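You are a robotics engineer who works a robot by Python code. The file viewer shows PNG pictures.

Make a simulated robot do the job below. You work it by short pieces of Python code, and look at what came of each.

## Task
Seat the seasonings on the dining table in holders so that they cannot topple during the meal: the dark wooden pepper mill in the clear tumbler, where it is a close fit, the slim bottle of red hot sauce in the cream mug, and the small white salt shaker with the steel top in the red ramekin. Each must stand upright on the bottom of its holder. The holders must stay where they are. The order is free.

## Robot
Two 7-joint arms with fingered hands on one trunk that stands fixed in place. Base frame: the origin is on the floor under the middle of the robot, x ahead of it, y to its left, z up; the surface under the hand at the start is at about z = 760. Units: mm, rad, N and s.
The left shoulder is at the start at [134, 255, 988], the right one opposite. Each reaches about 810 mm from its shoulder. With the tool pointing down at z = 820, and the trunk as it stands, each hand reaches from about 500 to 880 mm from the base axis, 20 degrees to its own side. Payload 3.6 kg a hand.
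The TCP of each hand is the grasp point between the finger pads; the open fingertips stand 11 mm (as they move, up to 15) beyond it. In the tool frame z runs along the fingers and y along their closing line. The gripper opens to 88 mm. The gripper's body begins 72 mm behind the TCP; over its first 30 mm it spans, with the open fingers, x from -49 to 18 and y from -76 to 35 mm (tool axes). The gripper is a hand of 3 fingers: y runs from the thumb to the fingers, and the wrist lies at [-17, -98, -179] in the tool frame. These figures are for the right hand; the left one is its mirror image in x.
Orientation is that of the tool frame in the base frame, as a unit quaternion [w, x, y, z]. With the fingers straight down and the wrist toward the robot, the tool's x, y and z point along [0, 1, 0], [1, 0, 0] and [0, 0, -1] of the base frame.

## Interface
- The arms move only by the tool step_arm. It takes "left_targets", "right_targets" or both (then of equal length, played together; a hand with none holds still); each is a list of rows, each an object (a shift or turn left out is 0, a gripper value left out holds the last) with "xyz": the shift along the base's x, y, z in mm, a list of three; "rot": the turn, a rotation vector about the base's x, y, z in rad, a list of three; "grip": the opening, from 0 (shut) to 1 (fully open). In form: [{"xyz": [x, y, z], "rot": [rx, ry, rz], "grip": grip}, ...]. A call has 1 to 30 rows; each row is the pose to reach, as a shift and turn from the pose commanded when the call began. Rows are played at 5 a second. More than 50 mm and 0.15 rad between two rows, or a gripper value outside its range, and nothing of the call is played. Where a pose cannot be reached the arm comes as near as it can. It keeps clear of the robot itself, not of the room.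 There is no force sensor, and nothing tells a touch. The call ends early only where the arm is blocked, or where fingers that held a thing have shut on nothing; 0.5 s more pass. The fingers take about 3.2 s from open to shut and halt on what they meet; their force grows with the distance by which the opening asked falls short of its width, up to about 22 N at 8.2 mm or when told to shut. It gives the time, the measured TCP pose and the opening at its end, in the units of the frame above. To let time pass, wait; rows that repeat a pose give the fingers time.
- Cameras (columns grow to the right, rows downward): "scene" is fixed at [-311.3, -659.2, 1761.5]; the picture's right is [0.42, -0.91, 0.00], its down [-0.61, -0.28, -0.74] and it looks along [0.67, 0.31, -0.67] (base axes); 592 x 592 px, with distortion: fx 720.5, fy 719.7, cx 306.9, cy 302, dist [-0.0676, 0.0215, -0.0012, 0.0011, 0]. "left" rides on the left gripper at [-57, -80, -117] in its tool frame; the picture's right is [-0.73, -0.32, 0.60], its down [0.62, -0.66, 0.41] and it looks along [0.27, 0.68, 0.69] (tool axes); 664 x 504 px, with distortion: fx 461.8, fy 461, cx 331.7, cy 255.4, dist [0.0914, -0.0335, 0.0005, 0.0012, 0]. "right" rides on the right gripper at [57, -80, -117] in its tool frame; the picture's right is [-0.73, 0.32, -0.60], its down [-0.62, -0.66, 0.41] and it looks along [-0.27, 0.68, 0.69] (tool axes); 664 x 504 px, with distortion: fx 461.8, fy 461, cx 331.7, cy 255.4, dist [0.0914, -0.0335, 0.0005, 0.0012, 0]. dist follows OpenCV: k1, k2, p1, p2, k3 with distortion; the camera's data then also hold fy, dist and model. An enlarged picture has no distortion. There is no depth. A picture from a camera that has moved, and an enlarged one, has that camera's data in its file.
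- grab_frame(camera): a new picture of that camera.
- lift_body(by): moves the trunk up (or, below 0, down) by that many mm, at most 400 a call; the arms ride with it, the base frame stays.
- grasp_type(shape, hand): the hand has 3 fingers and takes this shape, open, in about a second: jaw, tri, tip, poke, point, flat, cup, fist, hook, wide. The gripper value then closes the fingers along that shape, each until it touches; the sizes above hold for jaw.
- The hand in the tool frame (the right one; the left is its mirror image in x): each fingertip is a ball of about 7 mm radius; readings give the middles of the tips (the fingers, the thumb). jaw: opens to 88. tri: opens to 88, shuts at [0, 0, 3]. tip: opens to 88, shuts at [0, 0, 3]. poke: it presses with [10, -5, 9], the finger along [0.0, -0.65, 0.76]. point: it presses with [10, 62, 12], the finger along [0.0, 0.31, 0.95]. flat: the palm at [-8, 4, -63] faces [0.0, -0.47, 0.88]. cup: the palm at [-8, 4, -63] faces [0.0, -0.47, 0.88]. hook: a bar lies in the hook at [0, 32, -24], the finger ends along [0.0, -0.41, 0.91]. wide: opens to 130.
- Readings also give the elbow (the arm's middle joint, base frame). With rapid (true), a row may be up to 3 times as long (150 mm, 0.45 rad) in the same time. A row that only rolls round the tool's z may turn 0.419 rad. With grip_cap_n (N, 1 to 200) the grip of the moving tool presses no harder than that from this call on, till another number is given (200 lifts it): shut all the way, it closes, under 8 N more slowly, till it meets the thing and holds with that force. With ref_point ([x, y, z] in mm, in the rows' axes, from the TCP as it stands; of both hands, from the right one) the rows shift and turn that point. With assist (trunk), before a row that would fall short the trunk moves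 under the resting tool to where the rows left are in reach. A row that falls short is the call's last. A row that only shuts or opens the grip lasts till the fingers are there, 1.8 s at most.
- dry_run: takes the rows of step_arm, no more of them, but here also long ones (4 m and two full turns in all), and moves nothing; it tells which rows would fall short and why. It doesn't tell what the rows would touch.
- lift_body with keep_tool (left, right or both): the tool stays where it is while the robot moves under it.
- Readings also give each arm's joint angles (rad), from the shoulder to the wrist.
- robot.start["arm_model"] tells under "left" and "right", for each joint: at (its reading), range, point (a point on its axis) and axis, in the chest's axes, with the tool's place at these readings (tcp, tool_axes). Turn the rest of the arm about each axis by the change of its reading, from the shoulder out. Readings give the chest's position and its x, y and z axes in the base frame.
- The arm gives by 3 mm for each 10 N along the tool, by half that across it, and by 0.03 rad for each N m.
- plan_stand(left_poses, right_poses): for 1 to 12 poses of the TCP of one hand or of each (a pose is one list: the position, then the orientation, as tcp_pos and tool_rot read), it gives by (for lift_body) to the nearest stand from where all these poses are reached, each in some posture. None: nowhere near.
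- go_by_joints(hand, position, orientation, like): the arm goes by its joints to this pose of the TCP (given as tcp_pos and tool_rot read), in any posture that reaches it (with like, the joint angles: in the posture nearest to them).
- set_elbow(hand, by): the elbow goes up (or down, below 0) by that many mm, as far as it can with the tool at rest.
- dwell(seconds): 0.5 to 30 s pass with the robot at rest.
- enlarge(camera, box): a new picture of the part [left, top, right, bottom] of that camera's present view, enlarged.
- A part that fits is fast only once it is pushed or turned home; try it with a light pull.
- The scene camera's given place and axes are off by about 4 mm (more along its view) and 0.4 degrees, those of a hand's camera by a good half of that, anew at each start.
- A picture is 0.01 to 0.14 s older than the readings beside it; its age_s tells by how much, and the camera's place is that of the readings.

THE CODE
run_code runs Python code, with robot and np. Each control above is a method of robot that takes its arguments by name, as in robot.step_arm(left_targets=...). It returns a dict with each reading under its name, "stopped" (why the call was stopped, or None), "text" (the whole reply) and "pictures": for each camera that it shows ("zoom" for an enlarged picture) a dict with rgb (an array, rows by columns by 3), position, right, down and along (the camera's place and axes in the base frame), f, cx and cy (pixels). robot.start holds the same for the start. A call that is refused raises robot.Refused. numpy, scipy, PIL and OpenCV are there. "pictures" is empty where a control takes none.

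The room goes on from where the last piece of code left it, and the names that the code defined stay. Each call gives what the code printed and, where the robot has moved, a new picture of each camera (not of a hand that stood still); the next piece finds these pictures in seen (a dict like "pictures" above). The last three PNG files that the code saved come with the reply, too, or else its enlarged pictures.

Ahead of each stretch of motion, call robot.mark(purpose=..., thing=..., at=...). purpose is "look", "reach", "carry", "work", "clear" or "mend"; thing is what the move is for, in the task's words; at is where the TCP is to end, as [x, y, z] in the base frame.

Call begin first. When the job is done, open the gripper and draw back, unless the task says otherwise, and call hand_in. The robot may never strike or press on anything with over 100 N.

Request:
begin()

```text
The code runs in /workdir/runs/start0.
clock: 0.0
left_tcp_pos: [484.8, 11.5, 1116.3]
left_tool_rot: [-0.002, 0.707, 0.707, 0.0]
left_finger_gap: 87.7
left_shape: jaw
left_fingertips: [[-10.4, 51.1, 3.6], [9.6, 51.4, 3.0], [0.3, -51.4, 1.0]]
left_joint angles: [2.407, 0.175, -1.11, 1.62, 1.47, -2.014, 1.396]
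left_elbow: [394.8, 282.2, 1162.8]
right_tcp_pos: [391.5, -416.3, 1070.2]
right_tool_rot: [-0.001, 0.707, 0.707, -0.001]
right_finger_gap: 87.4
right_shape: jaw
right_fingertips: [[9.6, 50.3, 2.8], [-10.5, 51.3, 1.5], [-0.2, -50.6, 1.0]]
right_joint angles: [0.595, 1.663, 0.703, 2.084, 1.822, -1.826, 0.592]
right_elbow: [141.8, -565.7, 1041.6]
trunk travel left (down, up): [-135.0, 622.0]
chest position: [117.9, -0.5, 991.9]
chest axes: [[0.9534, 0.0, -0.3017], [0.0004, 1.0, 0.0012], [0.3017, -0.0013, 0.9534]]
at 0 s; pictures: scene, right, left
```

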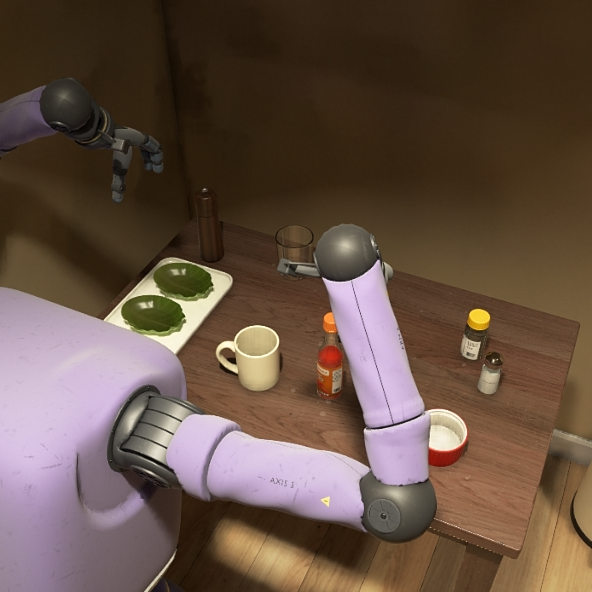

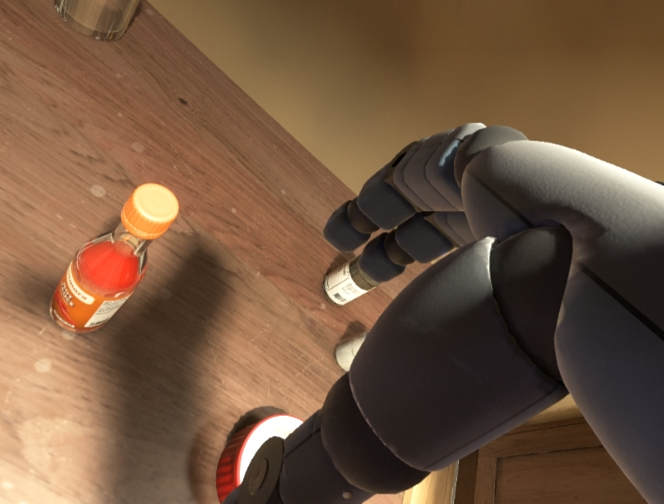

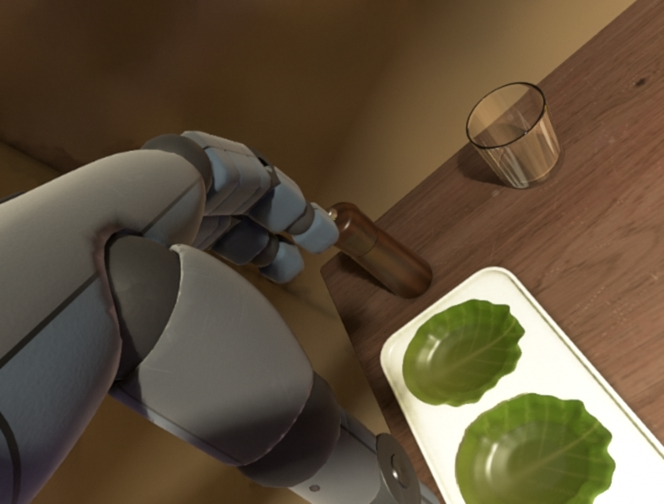

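```python
import json
s=robot.start
print(s.keys())
print(s['text'])
for k,p in s['pictures'].items():
    print(k,{a:b for a,b in p.items() if a!='rgb'})
print(json.dumps(s['arm_model'],default=lambda o:o.tolist()))
from PIL import Image
Z={}
def zoom(cam,box,name):
    r=robot.enlarge(camera=cam,box=box)
    p=r['pictures']['zoom']
    Z[name]=p
    Image.fromarray(p['rgb']).save(name+'.png')
    print(name,p['rgb'].shape,{a:b for a,b in p.items() if a!='rgb'})
    return p
zoom('scene',[170,170,330,330],'s_mill')
zoom('scene',[205,280,365,440],'s_mug')
zoom('scene',[380,300,550,470],'s_salt')
```

```text
dict_keys(['stopped', 'text', 'clock', 'left_tcp_pos', 'left_tool_rot', 'left_finger_gap', 'left_shape', 'left_fingertips', 'left_joint angles', 'left_elbow', 'right_tcp_pos', 'right_tool_rot', 'right_finger_gap', 'right_shape', 'right_fingertips', 'right_joint angles', 'right_elbow', 'trunk travel left (down, up)', 'chest position', 'chest axes', 'pictures', 'arm_model'])
clock: 0.0
left_tcp_pos: [484.8, 11.5, 1116.3]
left_tool_rot: [-0.002, 0.707, 0.707, 0.0]
left_finger_gap: 87.7
left_shape: jaw
left_fingertips: [[-10.4, 51.1, 3.6], [9.6, 51.4, 3.0], [0.3, -51.4, 1.0]]
left_joint angles: [2.407, 0.175, -1.11, 1.62, 1.47, -2.014, 1.396]
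left_elbow: [394.8, 282.2, 1162.8]
right_tcp_pos: [391.5, -416.3, 1070.2]
right_tool_rot: [-0.001, 0.707, 0.707, -0.001]
right_finger_gap: 87.4
right_shape: jaw
right_fingertips: [[9.6, 50.3, 2.8], [-10.5, 51.3, 1.5], [-0.2, -50.6, 1.0]]
right_joint angles: [0.595, 1.663, 0.703, 2.084, 1.822, -1.826, 0.592]
right_elbow: [141.8, -565.7, 1041.6]
trunk travel left (down, up): [-135.0, 622.0]
chest position: [117.9, -0.5, 991.9]
chest axes: [[0.9534, 0.0, -0.3017], [0.0004, 1.0, 0.0012], [0.3017, -0.0013, 0.9534]]
scene {'position': array([-311.3, -659.2, 1761.5]), 'right': array([ 0.4206, -0.9072,  0.    ]), 'down': array([-0.6104, -0.283 , -0.7398]), 'along': array([ 0.6712,  0.3112, -0.6728]), 'f': 720.5, 'cx': 306.9, 'cy': 302.0, 'fy': 719.7, 'dist': array([-0.0676,  0.0215, -0.0012,  0.0011,  0.    ]), 'model': 'radial', 'age_s': 0.087}
right {'position': array([ 311.5, -359.3, 1187.1]), 'right': array([ 0.3184, -0.7353,  0.5984]), 'down': array([-0.6659, -0.6227, -0.4108]), 'along': array([ 0.6746, -0.2677, -0.6879]), 'f': 461.8, 'cx': 331.7, 'cy': 255.4, 'fy': 461.0, 'dist': array([ 0.0914, -0.0335,  0.0005,  0.0012,  0.    ]), 'model': 'radial', 'age_s': 0.017}
left {'position': array([ 403.7,  -44.1, 1234.1]), 'right': array([-0.3185, -0.7341, -0.5997]), 'down': array([-0.6648,  0.624 , -0.4107]), 'along': array([ 0.6757,  0.2679, -0.6868]), 'f': 461.8, 'cx': 331.7, 'cy': 255.4, 'fy': 461.0, 'dist': array([ 0.0914, -0.0335,  0.0005,  0.0012,  0.    ]), 'model': 'radial', 'age_s': 0.028}
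{"left": {"at": [2.40698, 0.17383, -1.10933, 1.62036, 1.46869, -2.01498, 1.39661], "range": [[-1.15192, 2.96706], [-0.40143, 2.56563], [-2.56563, 2.56563], [0.03491, 2.51327], [-2.86234, 2.86234], [-2.00713, 2.00713], [-3.00197, 3.00197]], "point": [[16.0, 187.8, -0.1], [16.0, 255.8, -0.2], [77.5, 272.1, 68.4], [214.4, 284.3, 240.6], [209.2, 206.1, 297.3], [158.1, 32.1, 371.1], [203.0, 32.0, 339.3]], "axis": [[-0.0004, -1.0, 0.0012], [-0.7447, 0.0011, 0.6674], [-0.6574, -0.1735, -0.7333], [0.718, -0.4395, -0.5397], [0.2609, 0.8888, -0.3767], [-0.5687, -0.1738, -0.8039], [-0.8165, 0.001, 0.5774]], "slides": [false, false, false, false, false, false, false], "tcp": [305.8, 15.1, 230.4], "tool_axes": [[0.0005, 1.0, -0.001], [0.9525, -0.0001, 0.3046], [0.3046, -0.0011, -0.9525]]}, "right": {"at": [0.59603, 1.66243, 0.7025, 2.08392, 1.8216, -1.82631, 0.59132], "range": [[-1.15192, 2.96706], [-0.40143, 2.56563], [-2.56563, 2.56563], [0.03491, 2.51327], [-2.86234, 2.86234], [-2.00713, 2.00713], [-3.00197, 3.00197]], "point": [[15.8, -185.4, 0.3], [15.8, -253.4, 0.4], [10.9, -346.6, 7.6], [7.3, -562.3, 52.4], [33.6, -536.8, 141.9], [84.1, -430.8, 298.6], [129.0, -430.9, 266.8]], "axis": [[-0.0004, -1.0, 0.0012], [-0.8254, -0.0004, -0.5646], [-0.0521, -0.9957, 0.0768], [-0.9624, 0.0706, 0.2624], [0.2579, 0.5412, 0.8004], [0.3216, -0.8292, 0.4571], [0.8163, -0.0018, -0.5776]], "slides": [false, false, false, false, false, false, false], "tcp": [231.7, -414.5, 157.9], "tool_axes": [[0.0005, 1.0, -0.0024], [0.9526, 0.0003, 0.3043], [0.3043, -0.0024, -0.9526]]}}
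s_mill (592, 592, 3) {'position': array([-311.3, -659.2, 1761.5]), 'right': array([ 0.4206, -0.9072,  0.    ]), 'down': array([-0.6104, -0.283 , -0.7398]), 'along': array([ 0.6712,  0.3112, -0.6728]), 'f': 2651.7, 'cx': 506.6, 'cy': 488.4, 'age_s': 0.087}
s_mug (592, 592, 3) {'position': array([-311.3, -659.2, 1761.5]), 'right': array([ 0.4206, -0.9072,  0.    ]), 'down': array([-0.6104, -0.283 , -0.7398]), 'along': array([ 0.6712,  0.3112, -0.6728]), 'f': 2651.7, 'cx': 377.2, 'cy': 81.1, 'age_s': 0.087}
s_salt (592, 592, 3) {'position': array([-311.3, -659.2, 1761.5]), 'right': array([ 0.4206, -0.9072,  0.    ]), 'down': array([-0.6104, -0.283 , -0.7398]), 'along': array([ 0.6712,  0.3112, -0.6728]), 'f': 2472.9, 'cx': -251.1, 'cy': 7.2, 'age_s': 0.087}
at 0 s; pictures: s_mill.png, s_mug.png, s_salt.png
```

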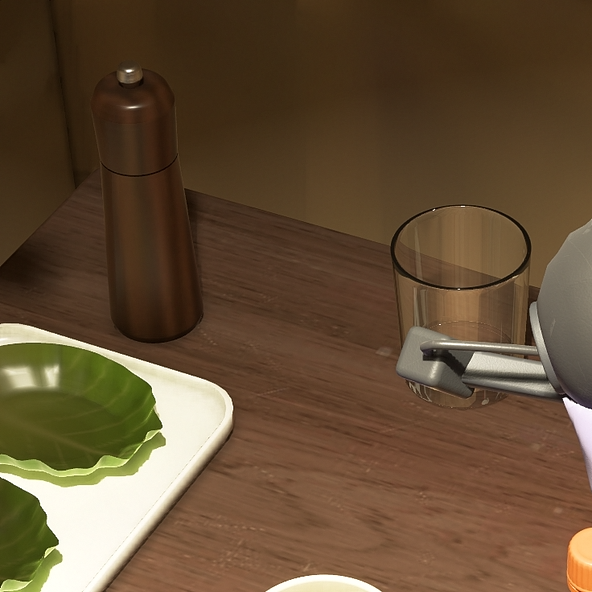

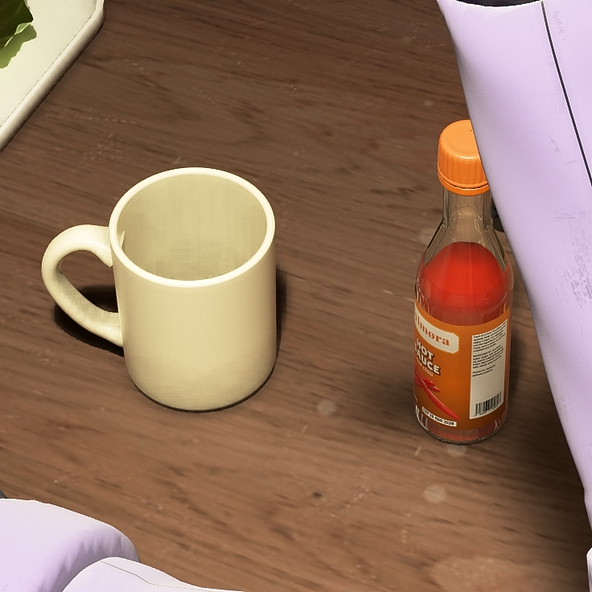

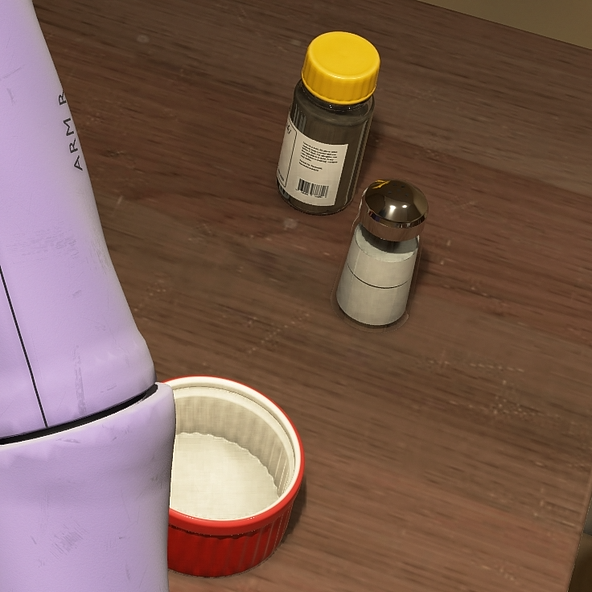

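```python
zoom('left',[440,65,590,205],'l_glass')
zoom('left',[305,180,455,320],'l_mill')
zoom('right',[25,165,205,345],'r_sauce')
```

```text
l_glass (504, 664, 3) {'position': array([ 403.7,  -44.1, 1234.1]), 'right': array([-0.3185, -0.7341, -0.5997]), 'down': array([-0.6648,  0.624 , -0.4107]), 'along': array([ 0.6757,  0.2679, -0.6868]), 'f': 1687.6, 'cx': -321.7, 'cy': 684.5, 'age_s': 0.028}
l_mill (504, 664, 3) {'position': array([ 403.7,  -44.1, 1234.1]), 'right': array([-0.3185, -0.7341, -0.5997]), 'down': array([-0.6648,  0.624 , -0.4107]), 'along': array([ 0.6757,  0.2679, -0.6868]), 'f': 1664.7, 'cx': 159.3, 'cy': 271.5, 'age_s': 0.028}
r_sauce (504, 664, 3) {'position': array([ 311.5, -359.3, 1187.1]), 'right': array([ 0.3184, -0.7353,  0.5984]), 'down': array([-0.6659, -0.6227, -0.4108]), 'along': array([ 0.6746, -0.2677, -0.6879]), 'f': 1304.1, 'cx': 929.6, 'cy': 253.3, 'age_s': 0.017}
at 0 s; pictures: l_glass.png, l_mill.png, r_sauce.png
```

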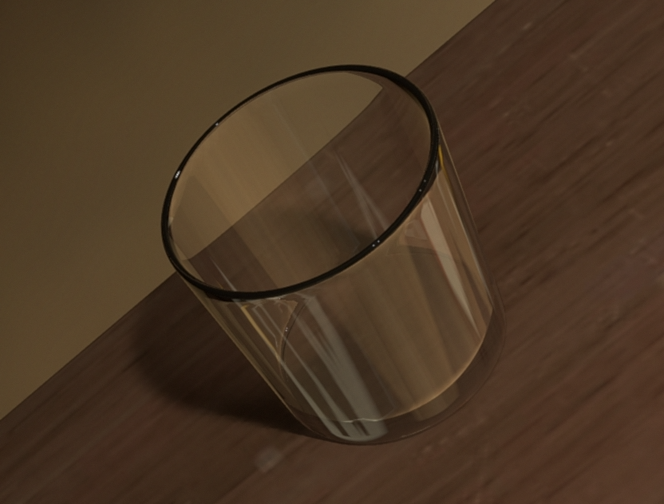

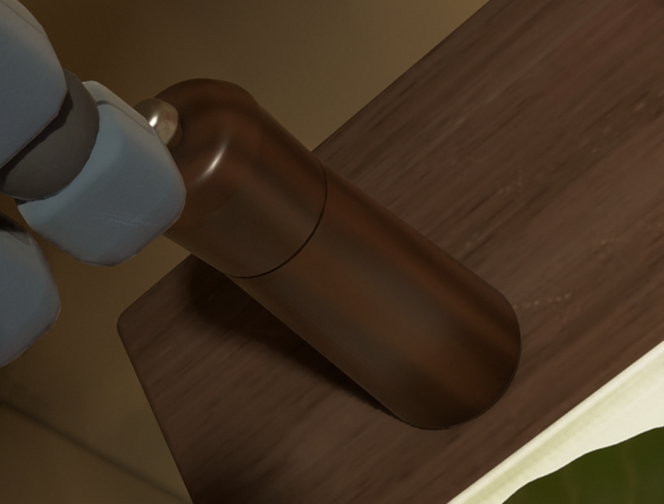

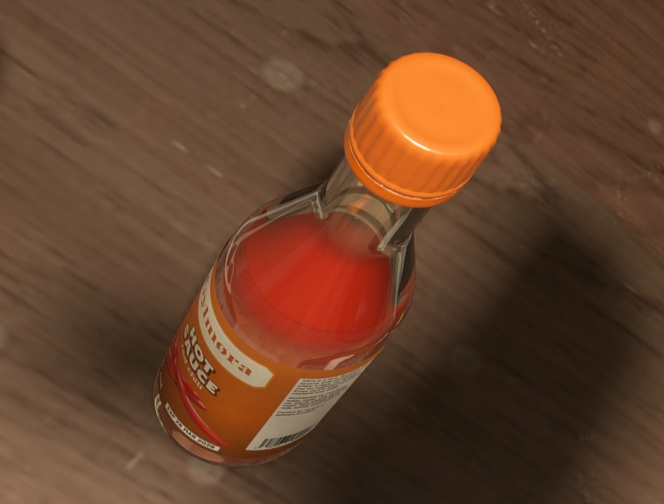

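```python
import cv2
from scipy.optimize import least_squares
from scipy.spatial.transform import Rotation as Rot
def camR(p): return np.array([p['right'],p['down'],p['along']])
def ray(p,uv):
    uv=np.atleast_2d(np.array(uv,float))
    fy=p.get('fy',p['f'])
    if p.get('dist') is not None:
        K=np.array([[p['f'],0,p['cx']],[0,fy,p['cy']],[0,0,1]])
        n=cv2.undistortPoints(uv.reshape(-1,1,2),K,np.array(p['dist'],float)).reshape(-1,2)
    else:
        n=np.c_[(uv[:,0]-p['cx'])/p['f'],(uv[:,1]-p['cy'])/fy]
    d=np.c_[n,np.ones(len(n))]@camR(p)
    return d/np.linalg.norm(d,axis=1)[:,None]
def proj(p,X):
    X=np.atleast_2d(np.array(X,float))
    c=(X-p['position'])@camR(p).T
    x=c[:,0]/c[:,2]; y=c[:,1]/c[:,2]
    fy=p.get('fy',p['f'])
    if p.get('dist') is not None:
        k1,k2,p1,p2,k3=p['dist']; r2=x*x+y*y
        g=1+k1*r2+k2*r2*r2+k3*r2**3
        x,y=x*g+2*p1*x*y+p2*(r2+2*x*x), y*g+p1*(r2+2*y*y)+2*p2*x*y
    return np.c_[x*p['f']+p['cx'],y*fy+p['cy']]
def onz(p,uv,z):
    d=ray(p,uv); o=np.array(p['position'])
    return o+d*((z-o[2])/d[:,2])[:,None]
def tri(obs):
    A=np.zeros((3,3));b=np.zeros(3)
    for p,uv in obs:
        d=ray(p,uv)[0];M=np.eye(3)-np.outer(d,d);A+=M;b+=M@p['position']
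    X=np.linalg.solve(A,b)
    res=[np.linalg.norm(np.cross(X-p['position'],ray(p,uv)[0])) for p,uv in obs]
    return X,res
def circ(P):
    P=np.array(P)[:,:2]
    A=np.c_[2*P,np.ones(len(P))];b=(P**2).sum(1)
    s_=np.linalg.lstsq(A,b,rcond=None)[0]
    r=np.sqrt(s_[2]+s_[0]**2+s_[1]**2)
    return s_[:2],r,np.std(np.linalg.norm(P-s_[:2],axis=1))
np.set_printoptions(precision=1,suppress=True)
gl_s=[(391,246),(400,226),(425,211),(460,205),(495,211),(520,226),(531,248),(522,269),(495,284),(460,290),(425,285),(400,269)]
gl_l=[(162,228),(175,172),(217,122),(280,81),(345,65),(400,73),(432,105),(442,145),(424,197),(378,247),(310,285),(245,300),(195,288),(170,260)]
for z in [830,840,850,860,870]:
    print(z,circ(onz(Z['s_mill'],gl_s,z)),circ(onz(Z['l_glass'],gl_l,z)))
print('knob',tri([(Z['s_mill'],(129,71)),(Z['l_mill'],(153,118))]))
print('cap',tri([(Z['s_mug'],(469,137)),(Z['r_sauce'],(439,102))]))
print('table corner', onz(Z['l_mill'],[(118,323)],760), onz(Z['s_mill'],[(100,165)],760),tri([(Z['l_mill'],(118,323)),(Z['s_mill'],(101,163))]))
print('spot',tri([(Z['s_mill'],(384,352)),(Z['l_glass'],(269,457))]))
print('spot',tri([(Z['s_mug'],(434,493)),(s['pictures']['right'],(42,366))]))
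```

```text
830 (array([ 795.7, -116.4]), np.float64(40.674705525220986), np.float64(0.3812219676719524)) (array([ 795. , -140.3]), np.float64(42.49410270069711), np.float64(0.3675780102487722))
840 (array([ 783.8, -122.3]), np.float64(40.23804738752731), np.float64(0.37712940763248476)) (array([ 785.3, -137.9]), np.float64(41.44252876601376), np.float64(0.3584817961866439))
850 (array([ 771.9, -128.1]), np.float64(39.80138924984739), np.float64(0.3730368475930818)) (array([ 775.7, -135.6]), np.float64(40.39095483131882), np.float64(0.3493855821245076))
860 (array([ 760. , -133.9]), np.float64(39.36473111215246), np.float64(0.3689442875536264)) (array([ 766. , -133.2]), np.float64(39.33938089663592), np.float64(0.3402893680624107))
870 (array([ 748.2, -139.7]), np.float64(38.92807297447717), np.float64(0.36485172751421435)) (array([ 756.3, -130.8]), np.float64(38.2878069619488), np.float64(0.3311931540002659))
knob (array([724.6,  49.4, 949.8]), [np.float64(2.4250453002700425), np.float64(2.4250453002699053)])
cap (array([ 484.4, -336.4,  948.8]), [np.float64(1.1390100795748004), np.float64(1.139010079574731)])
table corner [[862.8 167.4 760. ]] [[859.7 174.3 760. ]] (array([842.3, 159.3, 778.8]), [np.float64(1.8174833035248101), np.float64(1.8174833035248001)])
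spot (array([762.4, -83.5, 767.8]), [np.float64(3.068835080138395), np.float64(3.068835080138474)])
spot (array([ 431.7, -345.6,  762.4]), [np.float64(0.8505643146572139), np.float64(0.8505643146572583)])
at 0 s; pictures: none, as the robot has not moved
```

```python
zoom('scene',[160,175,260,275],'s_mill6')
zoom('scene',[245,205,345,305],'s_glass6')
zoom('right',[40,0,160,90],'r_glass')
```

```text
s_mill6 (592, 592, 3) {'position': array([-311.3, -659.2, 1761.5]), 'right': array([ 0.4, -0.9,  0. ]), 'down': array([-0.6, -0.3, -0.7]), 'along': array([ 0.7,  0.3, -0.7]), 'f': 4234.1, 'cx': 867.8, 'cy': 750.4, 'age_s': 0.087}
s_glass6 (592, 592, 3) {'position': array([-311.3, -659.2, 1761.5]), 'right': array([ 0.4, -0.9,  0. ]), 'down': array([-0.6, -0.3, -0.7]), 'along': array([ 0.7,  0.3, -0.7]), 'f': 4255.8, 'cx': 366.4, 'cy': 574.2, 'age_s': 0.087}
r_glass (504, 664, 3) {'position': array([ 311.5, -359.3, 1187.1]), 'right': array([ 0.3, -0.7,  0.6]), 'down': array([-0.7, -0.6, -0.4]), 'along': array([ 0.7, -0.3, -0.7]), 'f': 2644.4, 'cx': 1616.9, 'cy': 1421.5, 'age_s': 0.017}
at 0 s; pictures: s_mill6.png, s_glass6.png, r_glass.png
```

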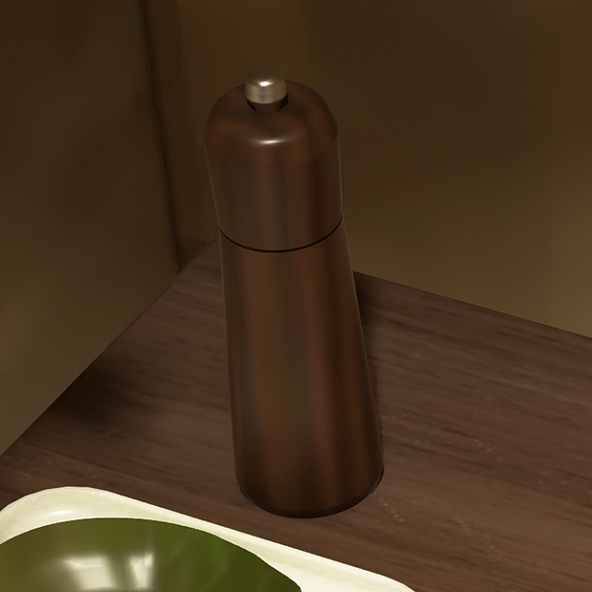

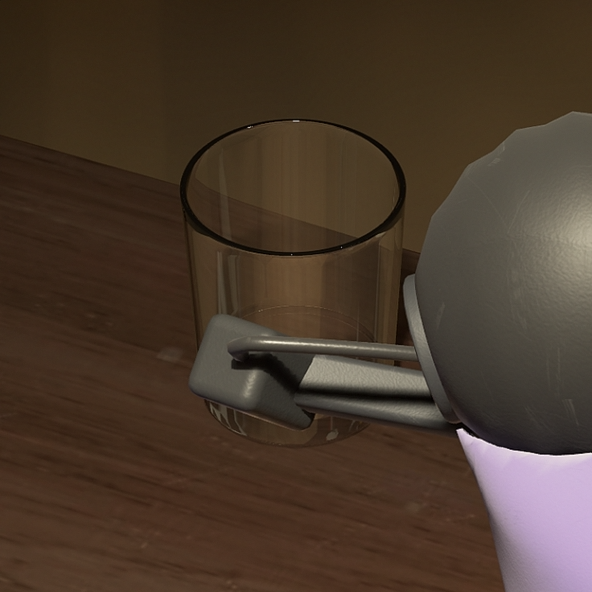

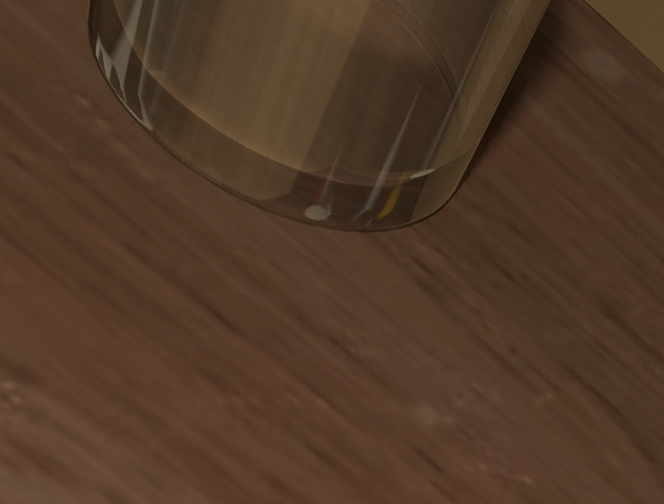

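```python
zoom('scene',[435,300,535,400],'s_salt6')
zoom('right',[270,250,440,385],'r_salt')
zoom('right',[195,395,340,504],'r_ram')
```

```text
s_salt6 (592, 592, 3) {'position': array([-311.3, -659.2, 1761.5]), 'right': array([ 0.4, -0.9,  0. ]), 'down': array([-0.6, -0.3, -0.7]), 'along': array([ 0.7,  0.3, -0.7]), 'f': 4205.5, 'cx': -748.9, 'cy': 12.9, 'age_s': 0.087}
r_salt (504, 664, 3) {'position': array([ 311.5, -359.3, 1187.1]), 'right': array([ 0.3, -0.7,  0.6]), 'down': array([-0.7, -0.6, -0.4]), 'along': array([ 0.7, -0.3, -0.7]), 'f': 1735.4, 'cx': 245.4, 'cy': 20.1, 'age_s': 0.017}
r_ram (504, 664, 3) {'position': array([ 311.5, -359.3, 1187.1]), 'right': array([ 0.3, -0.7,  0.6]), 'down': array([-0.7, -0.6, -0.4]), 'along': array([ 0.7, -0.3, -0.7]), 'f': 2144.2, 'cx': 626.1, 'cy': -632.6, 'age_s': 0.017}
at 0 s; pictures: s_salt6.png, r_salt.png, r_ram.png
```

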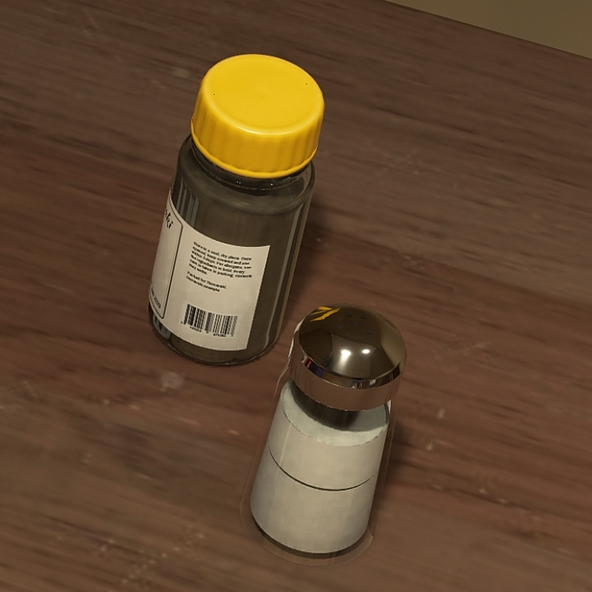

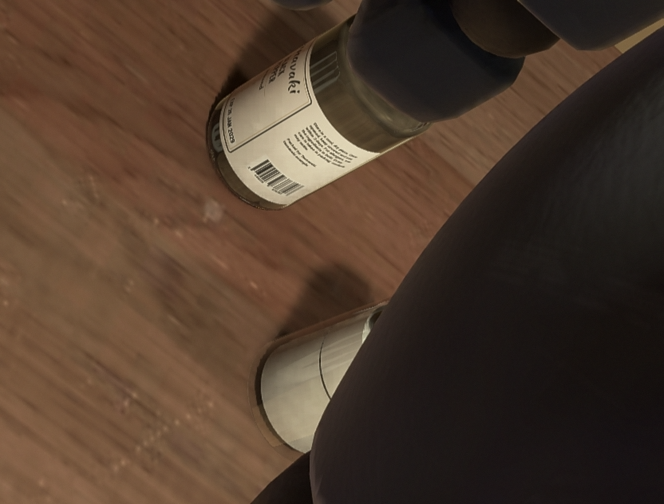

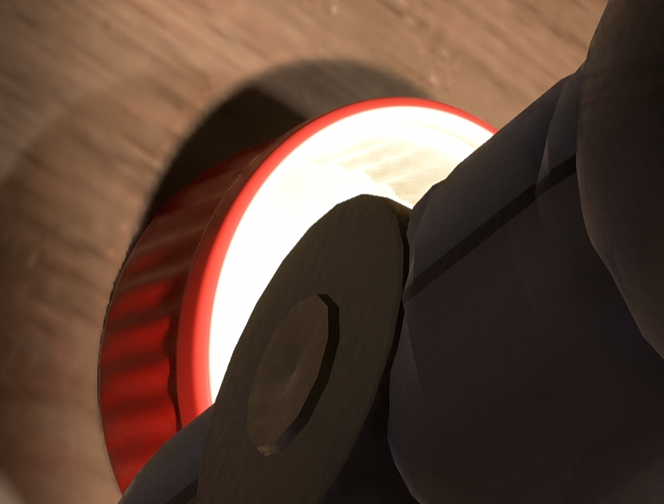

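```python
def tiles(cam,boxes):
    return [robot.enlarge(camera=cam,box=b)['pictures']['zoom'] for b in boxes]
TS=tiles('scene',[[x,y,x+150,y+150] for x in (140,240,340,440) for y in (200,300,400)])
TL=tiles('left',[[x,y,x+220,y+167] for x in (300,444) for y in (0,112,224,336)])
TR=tiles('right',[[x,y,x+220,y+167] for x in (0,160) for y in (0,112,224,336)])
x0,x1,y0,y1=300,900,-750,220
def ortho(T,z=760,res=0.5):
    xs=np.arange(x1,x0,-res); ys=np.arange(y1,y0,-res)
    G=np.stack(np.meshgrid(xs,ys,indexing='ij'),-1)
    P=np.c_[G.reshape(-1,2),np.full(G.shape[0]*G.shape[1],z)]
    out=np.zeros(G.shape[:2]+(3,),np.float32); hp=np.zeros(G.shape[:2],np.float32); best=np.zeros(G.shape[:2])
    for p in T:
        uv=proj(p,P).reshape(G.shape).astype(np.float32)
        h,w=p['rgb'].shape[:2]
        m=np.minimum(np.minimum(uv[...,0],w-1-uv[...,0]),np.minimum(uv[...,1],h-1-uv[...,1]))
        im=cv2.remap(p['rgb'].astype(np.float32),uv[...,0],uv[...,1],cv2.INTER_LINEAR,borderMode=cv2.BORDER_REPLICATE)
        g=np.log(im.mean(2)+5); g=cv2.GaussianBlur(g,(0,0),1.5)-cv2.GaussianBlur(g,(0,0),8)
        sel=m>best
        out[sel]=im[sel]; hp[sel]=g[sel]; best[sel]=m[sel]
    return out,hp,best>0
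OS=ortho(TS);OL=ortho(TL);OR=ortho(TR)
for n,o in (('oS',OS),('oL',OL),('oR',OR)):
    Image.fromarray(np.clip(o[0]*1.3,0,255).astype(np.uint8)).resize((970,600)).save(n+'.png')
```

```text
at 0 s; pictures: oS.png, oL.png, oR.png
```

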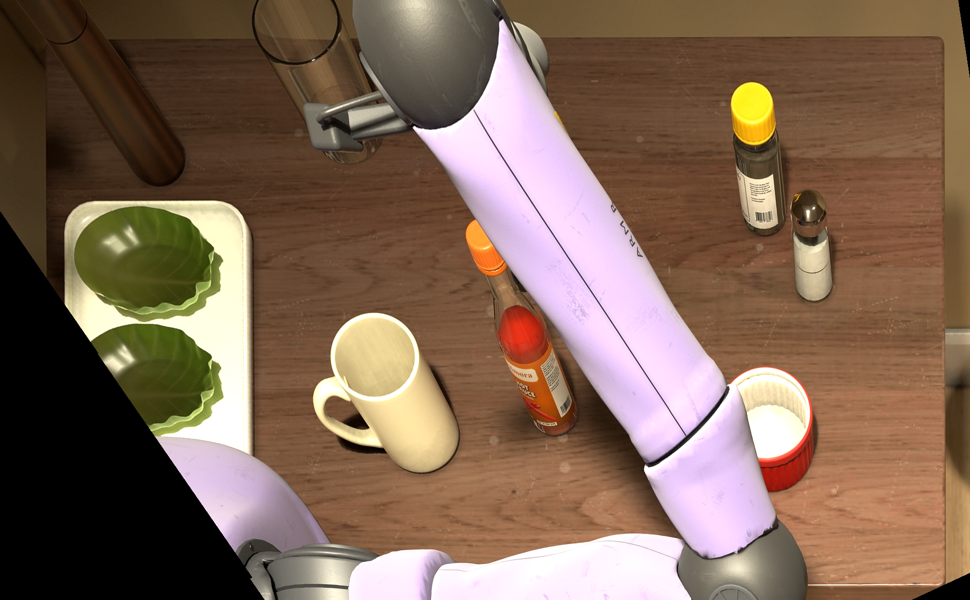

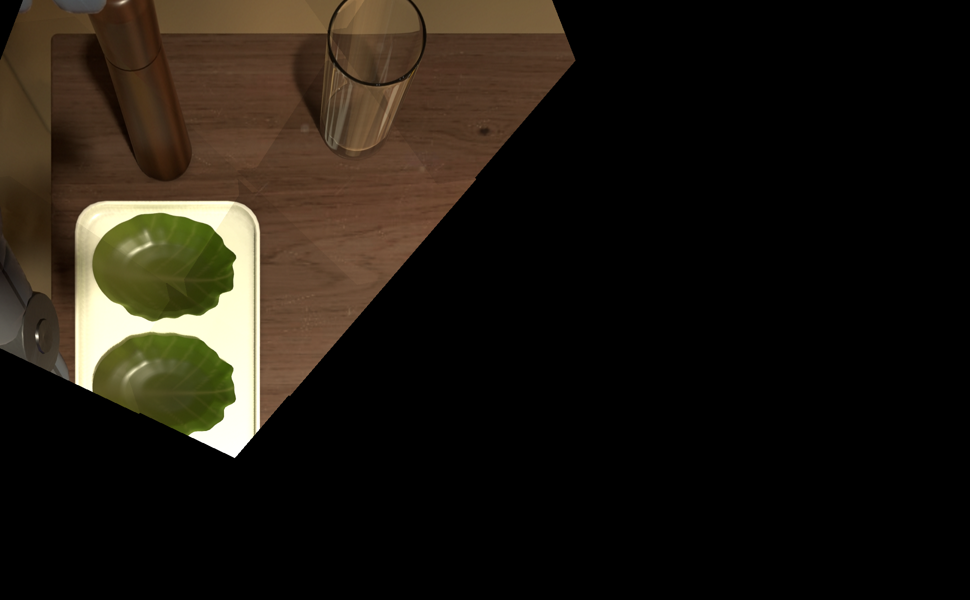

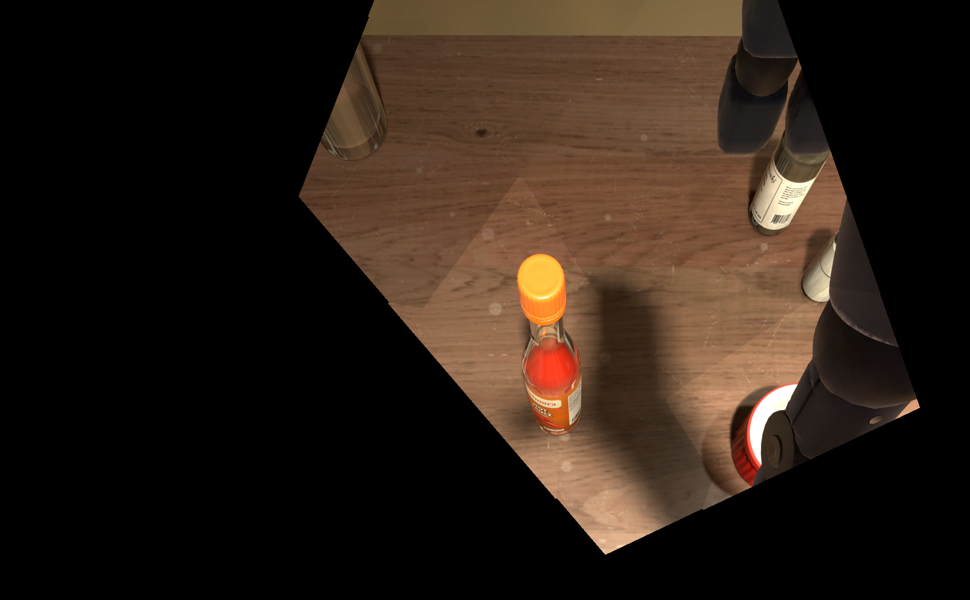

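```python
def g2w(i,j,z=760,res=0.5): return np.array([x1-i*res,y1-j*res,z])
def woodmask(o):
    im=o[0]; r,g,b=im[...,0],im[...,1],im[...,2]
    m=(g/(r+1)>0.5)&(g/(r+1)<0.8)&(b/(r+1)>0.33)&(b/(r+1)<0.65)&o[2]&(np.abs(o[1])<0.25)
    m[:90]=False; m[:,:120]=False
    return m
def match(A,B,h=32,sr=24,step=32,thr=0.7):
    mA,mB=woodmask(A),woodmask(B); out=[]
    H,W=mA.shape
    for i in range(h+sr,H-h-sr,step):
        for j in range(h+sr,W-h-sr,step):
            if mA[i-h:i+h,j-h:j+h].mean()<0.995 or mB[i-h:i+h,j-h:j+h].mean()<0.995: continue
            c=cv2.matchTemplate(B[1][i-h-sr:i+h+sr,j-h-sr:j+h+sr],A[1][i-h:i+h,j-h:j+h],cv2.TM_CCOEFF_NORMED)
            a,b=np.unravel_index(c.argmax(),c.shape)
            if c[a,b]<thr or min(a,b)==0 or max(a,b)==2*sr: continue
            da=0.5*(c[a-1,b]-c[a+1,b])/(c[a-1,b]-2*c[a,b]+c[a+1,b]); db=0.5*(c[a,b-1]-c[a,b+1])/(c[a,b-1]-2*c[a,b]+c[a,b+1])
            out.append((g2w(i,j),g2w(i+a+da-sr,j+b+db-sr),c[a,b]))
    return out
MSL=match(OS,OL);MSR=match(OS,OR);MLR=match(OL,OR)
for n,M in (('SL',MSL),('SR',MSR),('LR',MLR)):
    print(n,len(M))
    for a,b,c in M[::max(1,len(M)//12)]: print(a,b-a,round(float(c),2))
```

```text
SL 104
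[824.  16. 760.] [ 5.2 -6.1  0. ] 0.97
[792.   0. 760.] [ 5.1 -6.   0. ] 0.97
[760.   0. 760.] [ 5.  -5.8  0. ] 0.97
[744. -48. 760.] [ 4.7 -5.7  0. ] 0.95
[728. -80. 760.] [ 4.6 -5.7  0. ] 0.98
[ 712. -112.  760.] [ 4.5 -5.9  0. ] 0.99
[696. -80. 760.] [ 4.5 -5.7  0. ] 0.99
[ 696. -208.  760.] [ 4.1 -5.8  0. ] 0.99
[ 680. -176.  760.] [ 4.2 -5.6  0. ] 0.98
[ 664. -160.  760.] [ 4.2 -5.4  0. ] 0.98
[ 648. -160.  760.] [ 4.2 -5.5  0. ] 0.97
[616. -80. 760.] [ 4.5 -5.2  0. ] 0.97
[584. -64. 760.] [ 4.5 -5.1  0. ] 0.98
SR 176
[ 824. -352.  760.] [ 2.1 -4.4  0. ] 0.97
[ 808. -432.  760.] [ 1.5 -4.9  0. ] 0.98
[ 776. -448.  760.] [ 1.3 -4.5  0. ] 0.98
[ 744. -480.  760.] [ 1.  -3.7  0. ] 0.81
[ 712. -144.  760.] [ 3.3 -2.8  0. ] 0.97
[ 696. -160.  760.] [ 3.2 -2.5  0. ] 0.98
[ 680. -208.  760.] [ 2.9 -2.9  0. ] 0.98
[ 664. -464.  760.] [ 1.  -4.1  0. ] 0.99
[ 632. -176.  760.] [ 2.9 -2.1  0. ] 0.99
[ 616. -480.  760.] [ 0.8 -3.9  0. ] 0.98
[ 600. -544.  760.] [ 0.4 -4.2  0. ] 0.98
[ 568. -528.  760.] [ 0.4 -4.   0. ] 0.98
[ 424. -368.  760.] [ 0.9 -2.4  0. ] 0.96
LR 59
[ 824. -224.  760.] [-1.5  2.8  0. ] 0.99
[ 824. -288.  760.] [-1.6  2.8  0. ] 0.98
[ 808. -240.  760.] [-1.5  2.8  0. ] 0.99
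[ 792. -208.  760.] [-1.4  2.9  0. ] 0.99
[ 792. -272.  760.] [-1.5  2.8  0. ] 0.99
[ 776. -224.  760.] [-1.4  2.8  0. ] 0.99
[ 760. -224.  760.] [-1.4  2.8  0. ] 0.99
[ 744. -208.  760.] [-1.3  3.   0. ] 0.98
[ 728. -176.  760.] [-1.1  3.   0. ] 0.99
[ 712. -112.  760.] [-1.   3.4  0. ] 0.99
[ 712. -176.  760.] [-1.1  3.1  0. ] 0.99
[ 696. -128.  760.] [-1.   3.4  0. ] 0.99
[ 696. -192.  760.] [-1.2  3.1  0. ] 0.98
[ 680. -160.  760.] [-1.1  3.2  0. ] 0.99
[ 664. -160.  760.] [-1.1  3.2  0. ] 0.99
at 0 s; pictures: none, as the robot has not moved
```

```python
CAL={'scene':np.zeros(6),'left':np.zeros(6),'right':np.zeros(6)}
def fix(p,c):
    if isinstance(c,str): c=CAL[c]
    q=dict(p); R=camR(p); U,_,V=np.linalg.svd(R); R=U@V
    q['position']=np.array(p['position'])+c[:3]@R
    R2=Rot.from_rotvec(c[3:]).as_matrix()@R
    q['right'],q['down'],q['along']=R2
    return q
def pin(p):
    q={k:v for k,v in p.items() if k in('position','right','down','along')}; q.update(f=1000.,cx=0.,cy=0.); return q
P0={k:pin(v) for k,v in s['pictures'].items()}
OBS=[]
def addobs(ca,pa,cb,pb,M):
    A=np.array([m[0] for m in M if m[2]>0.9]);B=np.array([m[1] for m in M if m[2]>0.9])
    OBS.append((ca,pa,proj(pa,A),cb,pb,proj(pb,B)))
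addobs('scene',P0['scene'],'left',P0['left'],MSL)
addobs('scene',P0['scene'],'right',P0['right'],MSR)
addobs('left',P0['left'],'right',P0['right'],MLR)
sig={'scene':np.array([2.5,2.5,4,.004,.004,.004]),'left':np.array([1.5,1.5,2.2,.0028,.0028,.0028])}; sig['right']=sig['left']
names=['scene','left','right']
def resid(v):
    C={n:v[6*i:6*i+6]*sig[n] for i,n in enumerate(names)}; z=760+v[18]*5
    r=[v]
    for ca,pa,ua,cb,pb,ub in OBS:
        r.append(((onz(fix(pa,C[ca]),ua,z)-onz(fix(pb,C[cb]),ub,z))[:,:2]/0.4).ravel())
    return np.concatenate(r)
sol=least_squares(resid,np.zeros(19),loss='soft_l1',f_scale=2)
np.set_printoptions(precision=2,suppress=True)
print(sol.x, np.std(sol.fun[19:])*0.4, np.sqrt(np.diag(np.linalg.inv(sol.jac.T@sol.jac))))
for i,n in enumerate(names): CAL[n]=sol.x[6*i:6*i+6]*sig[n]
ZT=760+sol.x[18]*5; print('table',ZT)
def F(n): return fix(Z[n],{'s':'scene','l':'left','r':'right'}[n[0]])
for z in [845,850,855,860]:
    print(z,circ(onz(F('s_mill'),gl_s,z)),circ(onz(F('l_glass'),gl_l,z)))
print('knob',tri([(F('s_mill6'),(265.5,81)),(F('l_mill'),(153,120))]))
print('cap',tri([(F('s_mug'),(469,137)),(F('r_sauce'),(439,102))]))
```

```text
[ 0.28 -0.98  0.25  0.28 -0.62 -0.99 -0.48  0.17 -0.56  0.77 -0.28 -0.72
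 -0.34  0.82  0.89 -0.87 -0.27  0.15  0.37] 0.07304273158766043 [0.66 0.54 0.83 0.17 0.33 0.3  0.85 0.76 0.74 0.51 0.53 0.5  0.71 0.79
 0.69 0.44 0.36 0.45 0.45]
table 761.8325393013865
845 (array([ 781.  , -129.22]), np.float64(39.98289711596384), np.float64(0.38831522981855254)) (array([ 778.71, -135.95]), np.float64(40.86569922275442), np.float64(0.35996608676145214))
850 (array([ 775.06, -132.11]), np.float64(39.765041336168686), np.float64(0.3861994072219043)) (array([ 773.89, -134.77]), np.float64(40.34213778584102), np.float64(0.355354288475578))
855 (array([ 769.12, -134.99]), np.float64(39.54718555635872), np.float64(0.3840835846252136)) (array([ 769.08, -133.59]), np.float64(39.81857634892208), np.float64(0.35074249018971826))
860 (array([ 763.18, -137.88]), np.float64(39.32932977657156), np.float64(0.38196776202848287)) (array([ 764.26, -132.41]), np.float64(39.29501491201489), np.float64(0.34613069190386875))
knob (array([739.33,  54.17, 939.31]), [np.float64(0.48917438063389324), np.float64(0.4891743806337766)])
cap (array([ 486.38, -337.93,  947.68]), [np.float64(0.4644582947911393), np.float64(0.4644582947909946)])
at 0 s; pictures: none, as the robot has not moved
```

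```python
def fitc(n,pts,z): 
    c,r,e=circ(onz(F(n),pts,z)); return np.r_[c,r,e]
def fitz(n,pts,c,z0=850):
    f=lambda v: np.linalg.norm(onz(F(n),pts,v[0])[:,:2]-c,axis=1)-v[1]
    o=least_squares(f,[z0,20]); return np.r_[o.x,np.std(o.fun)]
print('mill base s',fitc('s_mill6',[(238,485),(252,503),(280,515),(310,518),(340,512),(368,497),(383,474)],ZT+1))
print('mill base l',fitc('l_mill',[(395,416),(420,428),(450,428),(480,414),(505,390),(519,360)],ZT+1))
seam_s=[(219,229),(232,242),(255,250),(280,251),(305,247),(328,235),(342,217)]
seam_l=[(228,274),(250,276),(275,269),(300,251),(318,225),(327,192),(324,165)]
for z in (880,885,890): print('seam',z,fitc('s_mill6',seam_s,z),fitc('l_mill',seam_l,z))
print('glass base r',fitc('r_glass',[(90,45),(105,82),(150,135),(200,175),(260,208),(320,227),(370,232),(420,222),(450,200)],ZT+1))
gi_r=[(128,42),(160,82),(210,127),(260,157),(320,179),(380,186),(430,175),(465,152)]
for z in (768,772,776): print('glass inner',z,fitc('r_glass',gi_r,z))
mug_o=[(109,226),(120,196),(150,175),(192,167),(235,175),(263,195),(275,224),(263,255),(232,278),(190,287),(150,279),(120,257)]
mug_i=[(117,226),(127,200),(155,181),(192,174),(232,181),(258,199),(268,224),(257,251),(229,272),(190,280),(153,273),(126,253)]
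for z in (855,860,865,870): print('mug',z,fitc('s_mug',mug_o,z),fitc('s_mug',mug_i,z))
print('mug base',fitc('s_mug',[(128,372),(145,395),(170,408),(200,411),(235,403),(262,385),(275,360)],ZT+1))
print('sauce base',fitc('s_mug',[(416,418),(428,435),(445,443),(465,445),(488,438),(505,420)],ZT+1),fitc('r_sauce',[(154,405),(165,430),(190,453),(225,466),(260,465),(288,451)],ZT+1))
ram_o=[(165,381),(200,376),(245,385),(280,408),(300,440),(303,470),(290,501),(260,523),(220,531),(185,526)]
ram_r=[(495,129),(450,106),(400,97),(350,105),(300,127)]
for z in (800,805,810,815): print('ram',z,fitc('s_salt',ram_o,z),fitc('r_ram',ram_r,z))
print('ram base',fitc('s_salt',[(170,569),(200,577),(235,574),(265,559),(285,535)],ZT+1),fitc('r_ram',[(135,245),(112,295),(99,360),(101,425),(118,490)],ZT+1))
print('salt base',fitc('s_salt6',[(241,515),(252,543),(278,562),(310,568),(345,561),(368,543)],ZT+1),fitc('r_salt',[(262,350),(250,378),(251,410),(266,440),(290,457)],ZT+1))
print('jar base',fitc('s_salt6',[(150,322),(165,347),(195,363),(225,366),(255,359),(277,340)],ZT+1),fitc('r_salt',[(213,108),(206,140),(215,175),(240,201),(275,210)],ZT+1))
capt=[(500,118),(492,88),(465,62),(430,52),(398,60)]
print('cap top',fitc('r_sauce',capt,946))
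```

```text
mill base s [742.55  55.95  27.61   0.13]
mill base l [744.36  56.58  28.76   0.09]
seam 880 [743.11  56.99  22.6    0.11] [742.68  55.75  22.58   0.16]
seam 885 [737.15  52.94  22.47   0.11] [737.9   54.35  22.26   0.16]
seam 890 [731.19  48.88  22.35   0.11] [733.12  52.95  21.95   0.16]
glass base r [ 771.29 -134.24   35.16    0.12]
glass inner 768 [ 777.43 -131.36   33.92    0.36]
glass inner 772 [ 772.96 -133.56   33.59    0.36]
glass inner 776 [ 768.49 -135.75   33.27    0.36]
mug 855 [ 465.74 -204.68   40.01    0.6 ] [ 465.62 -205.03   35.9     0.43]
mug 860 [ 461.47 -207.18   39.79    0.6 ] [ 461.35 -207.53   35.7     0.42]
mug 865 [ 457.2  -209.68   39.57    0.59] [ 457.08 -210.03   35.5     0.42]
mug 870 [ 452.94 -212.18   39.35    0.59] [ 452.82 -212.53   35.31    0.42]
mug base [ 465.84 -204.7    37.77    0.18]
sauce base [ 486.45 -338.03   22.69    0.17] [ 487.37 -338.18   22.94    0.18]
ram 800 [ 453.67 -551.54   46.31    0.51] [ 451.33 -557.25   46.99    0.1 ]
ram 805 [ 449.71 -552.1    46.07    0.51] [ 449.52 -554.69   46.38    0.09]
ram 810 [ 445.75 -552.66   45.83    0.5 ] [ 447.71 -552.13   45.77    0.09]
ram 815 [ 441.79 -553.21   45.59    0.5 ] [ 445.9  -549.57   45.16    0.09]
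ram base [ 451.45 -552.34   44.02    0.26] [ 449.99 -553.39   42.86    0.05]
salt base [ 610.8  -596.91   19.8     0.48] [ 612.21 -596.47   19.29    0.27]
jar base [ 683.16 -548.43   21.05    0.37] [ 682.51 -548.22   20.91    0.26]
cap top [ 487.72 -338.12   12.36    0.04]
at 0 s; pictures: none, as the robot has not moved
```

```python
def over(p,items,name=None,sc=1.5,gain=1.0):
    im=cv2.resize(np.clip(p['rgb']*gain,0,255).astype(np.uint8),None,fx=sc,fy=sc,interpolation=cv2.INTER_CUBIC).copy()
    t=np.linspace(0,2*np.pi,60)
    for c,prof in items:
        for z,r in prof:
            uv=(proj(p,np.c_[c[0]+r*np.cos(t),c[1]+r*np.sin(t),np.full(60,z)])+.5)*sc-.5
            for u in uv:
                if abs(u).max()<5000: cv2.circle(im,(int(round(u[0])),int(round(u[1]))),1,(0,255,255),-1)
    if name: Image.fromarray(im).save(name+'.png')
    return im
MILL=np.array([742.8,56.2]);GLASS=np.array([770.5,-134.2]);MUG=np.array([465.8,-204.8]);SAUCE=np.array([486.8,-338.1]);RAM=np.array([449.7,-552.7]);SALT=np.array([611.5,-596.7]);JAR=np.array([683,-548.3])
print('salt cap low',fitz('s_salt6',[(290,372),(302,392),(325,406),(350,410),(378,405),(398,390)],SALT))
print('salt cap up',fitz('s_salt6',[(293,350),(305,371),(328,385),(355,390),(382,384),(403,368)],SALT))
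print('jar cap',fitz('s_salt6',[(191,128),(203,152),(230,171),(262,178),(295,171),(315,152)],JAR),fitz('s_salt6',[(203,78),(225,59),(255,54),(290,62),(315,80),(325,102)],JAR))
print('sauce cap low',fitz('r_sauce',[(344,145),(352,172),(378,197),(412,208),(445,202)],SAUCE,930),fitz('s_mug',[(438,175),(447,189),(465,195),(485,192)],SAUCE,930))
print('label top',fitz('s_mug',[(415,304),(435,320),(463,326),(490,321),(510,307)],SAUCE,850))
mp=[(ZT+1,28),(880,22.6),(918,23),(931,15),(941,6)]
a=over(F('s_mill6'),[(MILL,mp)],gain=1.8);b=over(F('l_mill'),[(MILL,mp)],gain=1.8,sc=888/504)
Image.fromarray(np.hstack([a,b])).save('o1.png')
a=over(F('s_salt6'),[(SALT,[(ZT+1,20),(828,16.5),(836,16.5),(848,3)])]);b=over(F('r_sauce'),[(SAUCE,[(ZT+1,23),(850,23),(929,13),(946,12.5)])],sc=888/504)
Image.fromarray(np.hstack([a,b])).save('o2.png')
gp=[(ZT+1,35.2),(774,33.4),(854,40)]
a=over(F('s_glass6'),[(GLASS,gp)],gain=1.8);b=over(F('l_glass'),[(GLASS,gp)],gain=1.8,sc=888/504)
Image.fromarray(np.hstack([a,b])).save('o3.png')
```

```text
salt cap low [831.3   16.82   0.44]
salt cap up [839.9   16.64   0.33]
jar cap [847.06  19.34   0.24] [863.69  18.97   0.22]
sauce cap low [923.81  13.5    0.17] [924.57  13.48   0.08]
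label top [851.29  25.57   0.44]
at 0 s; pictures: none, as the robot has not moved
```

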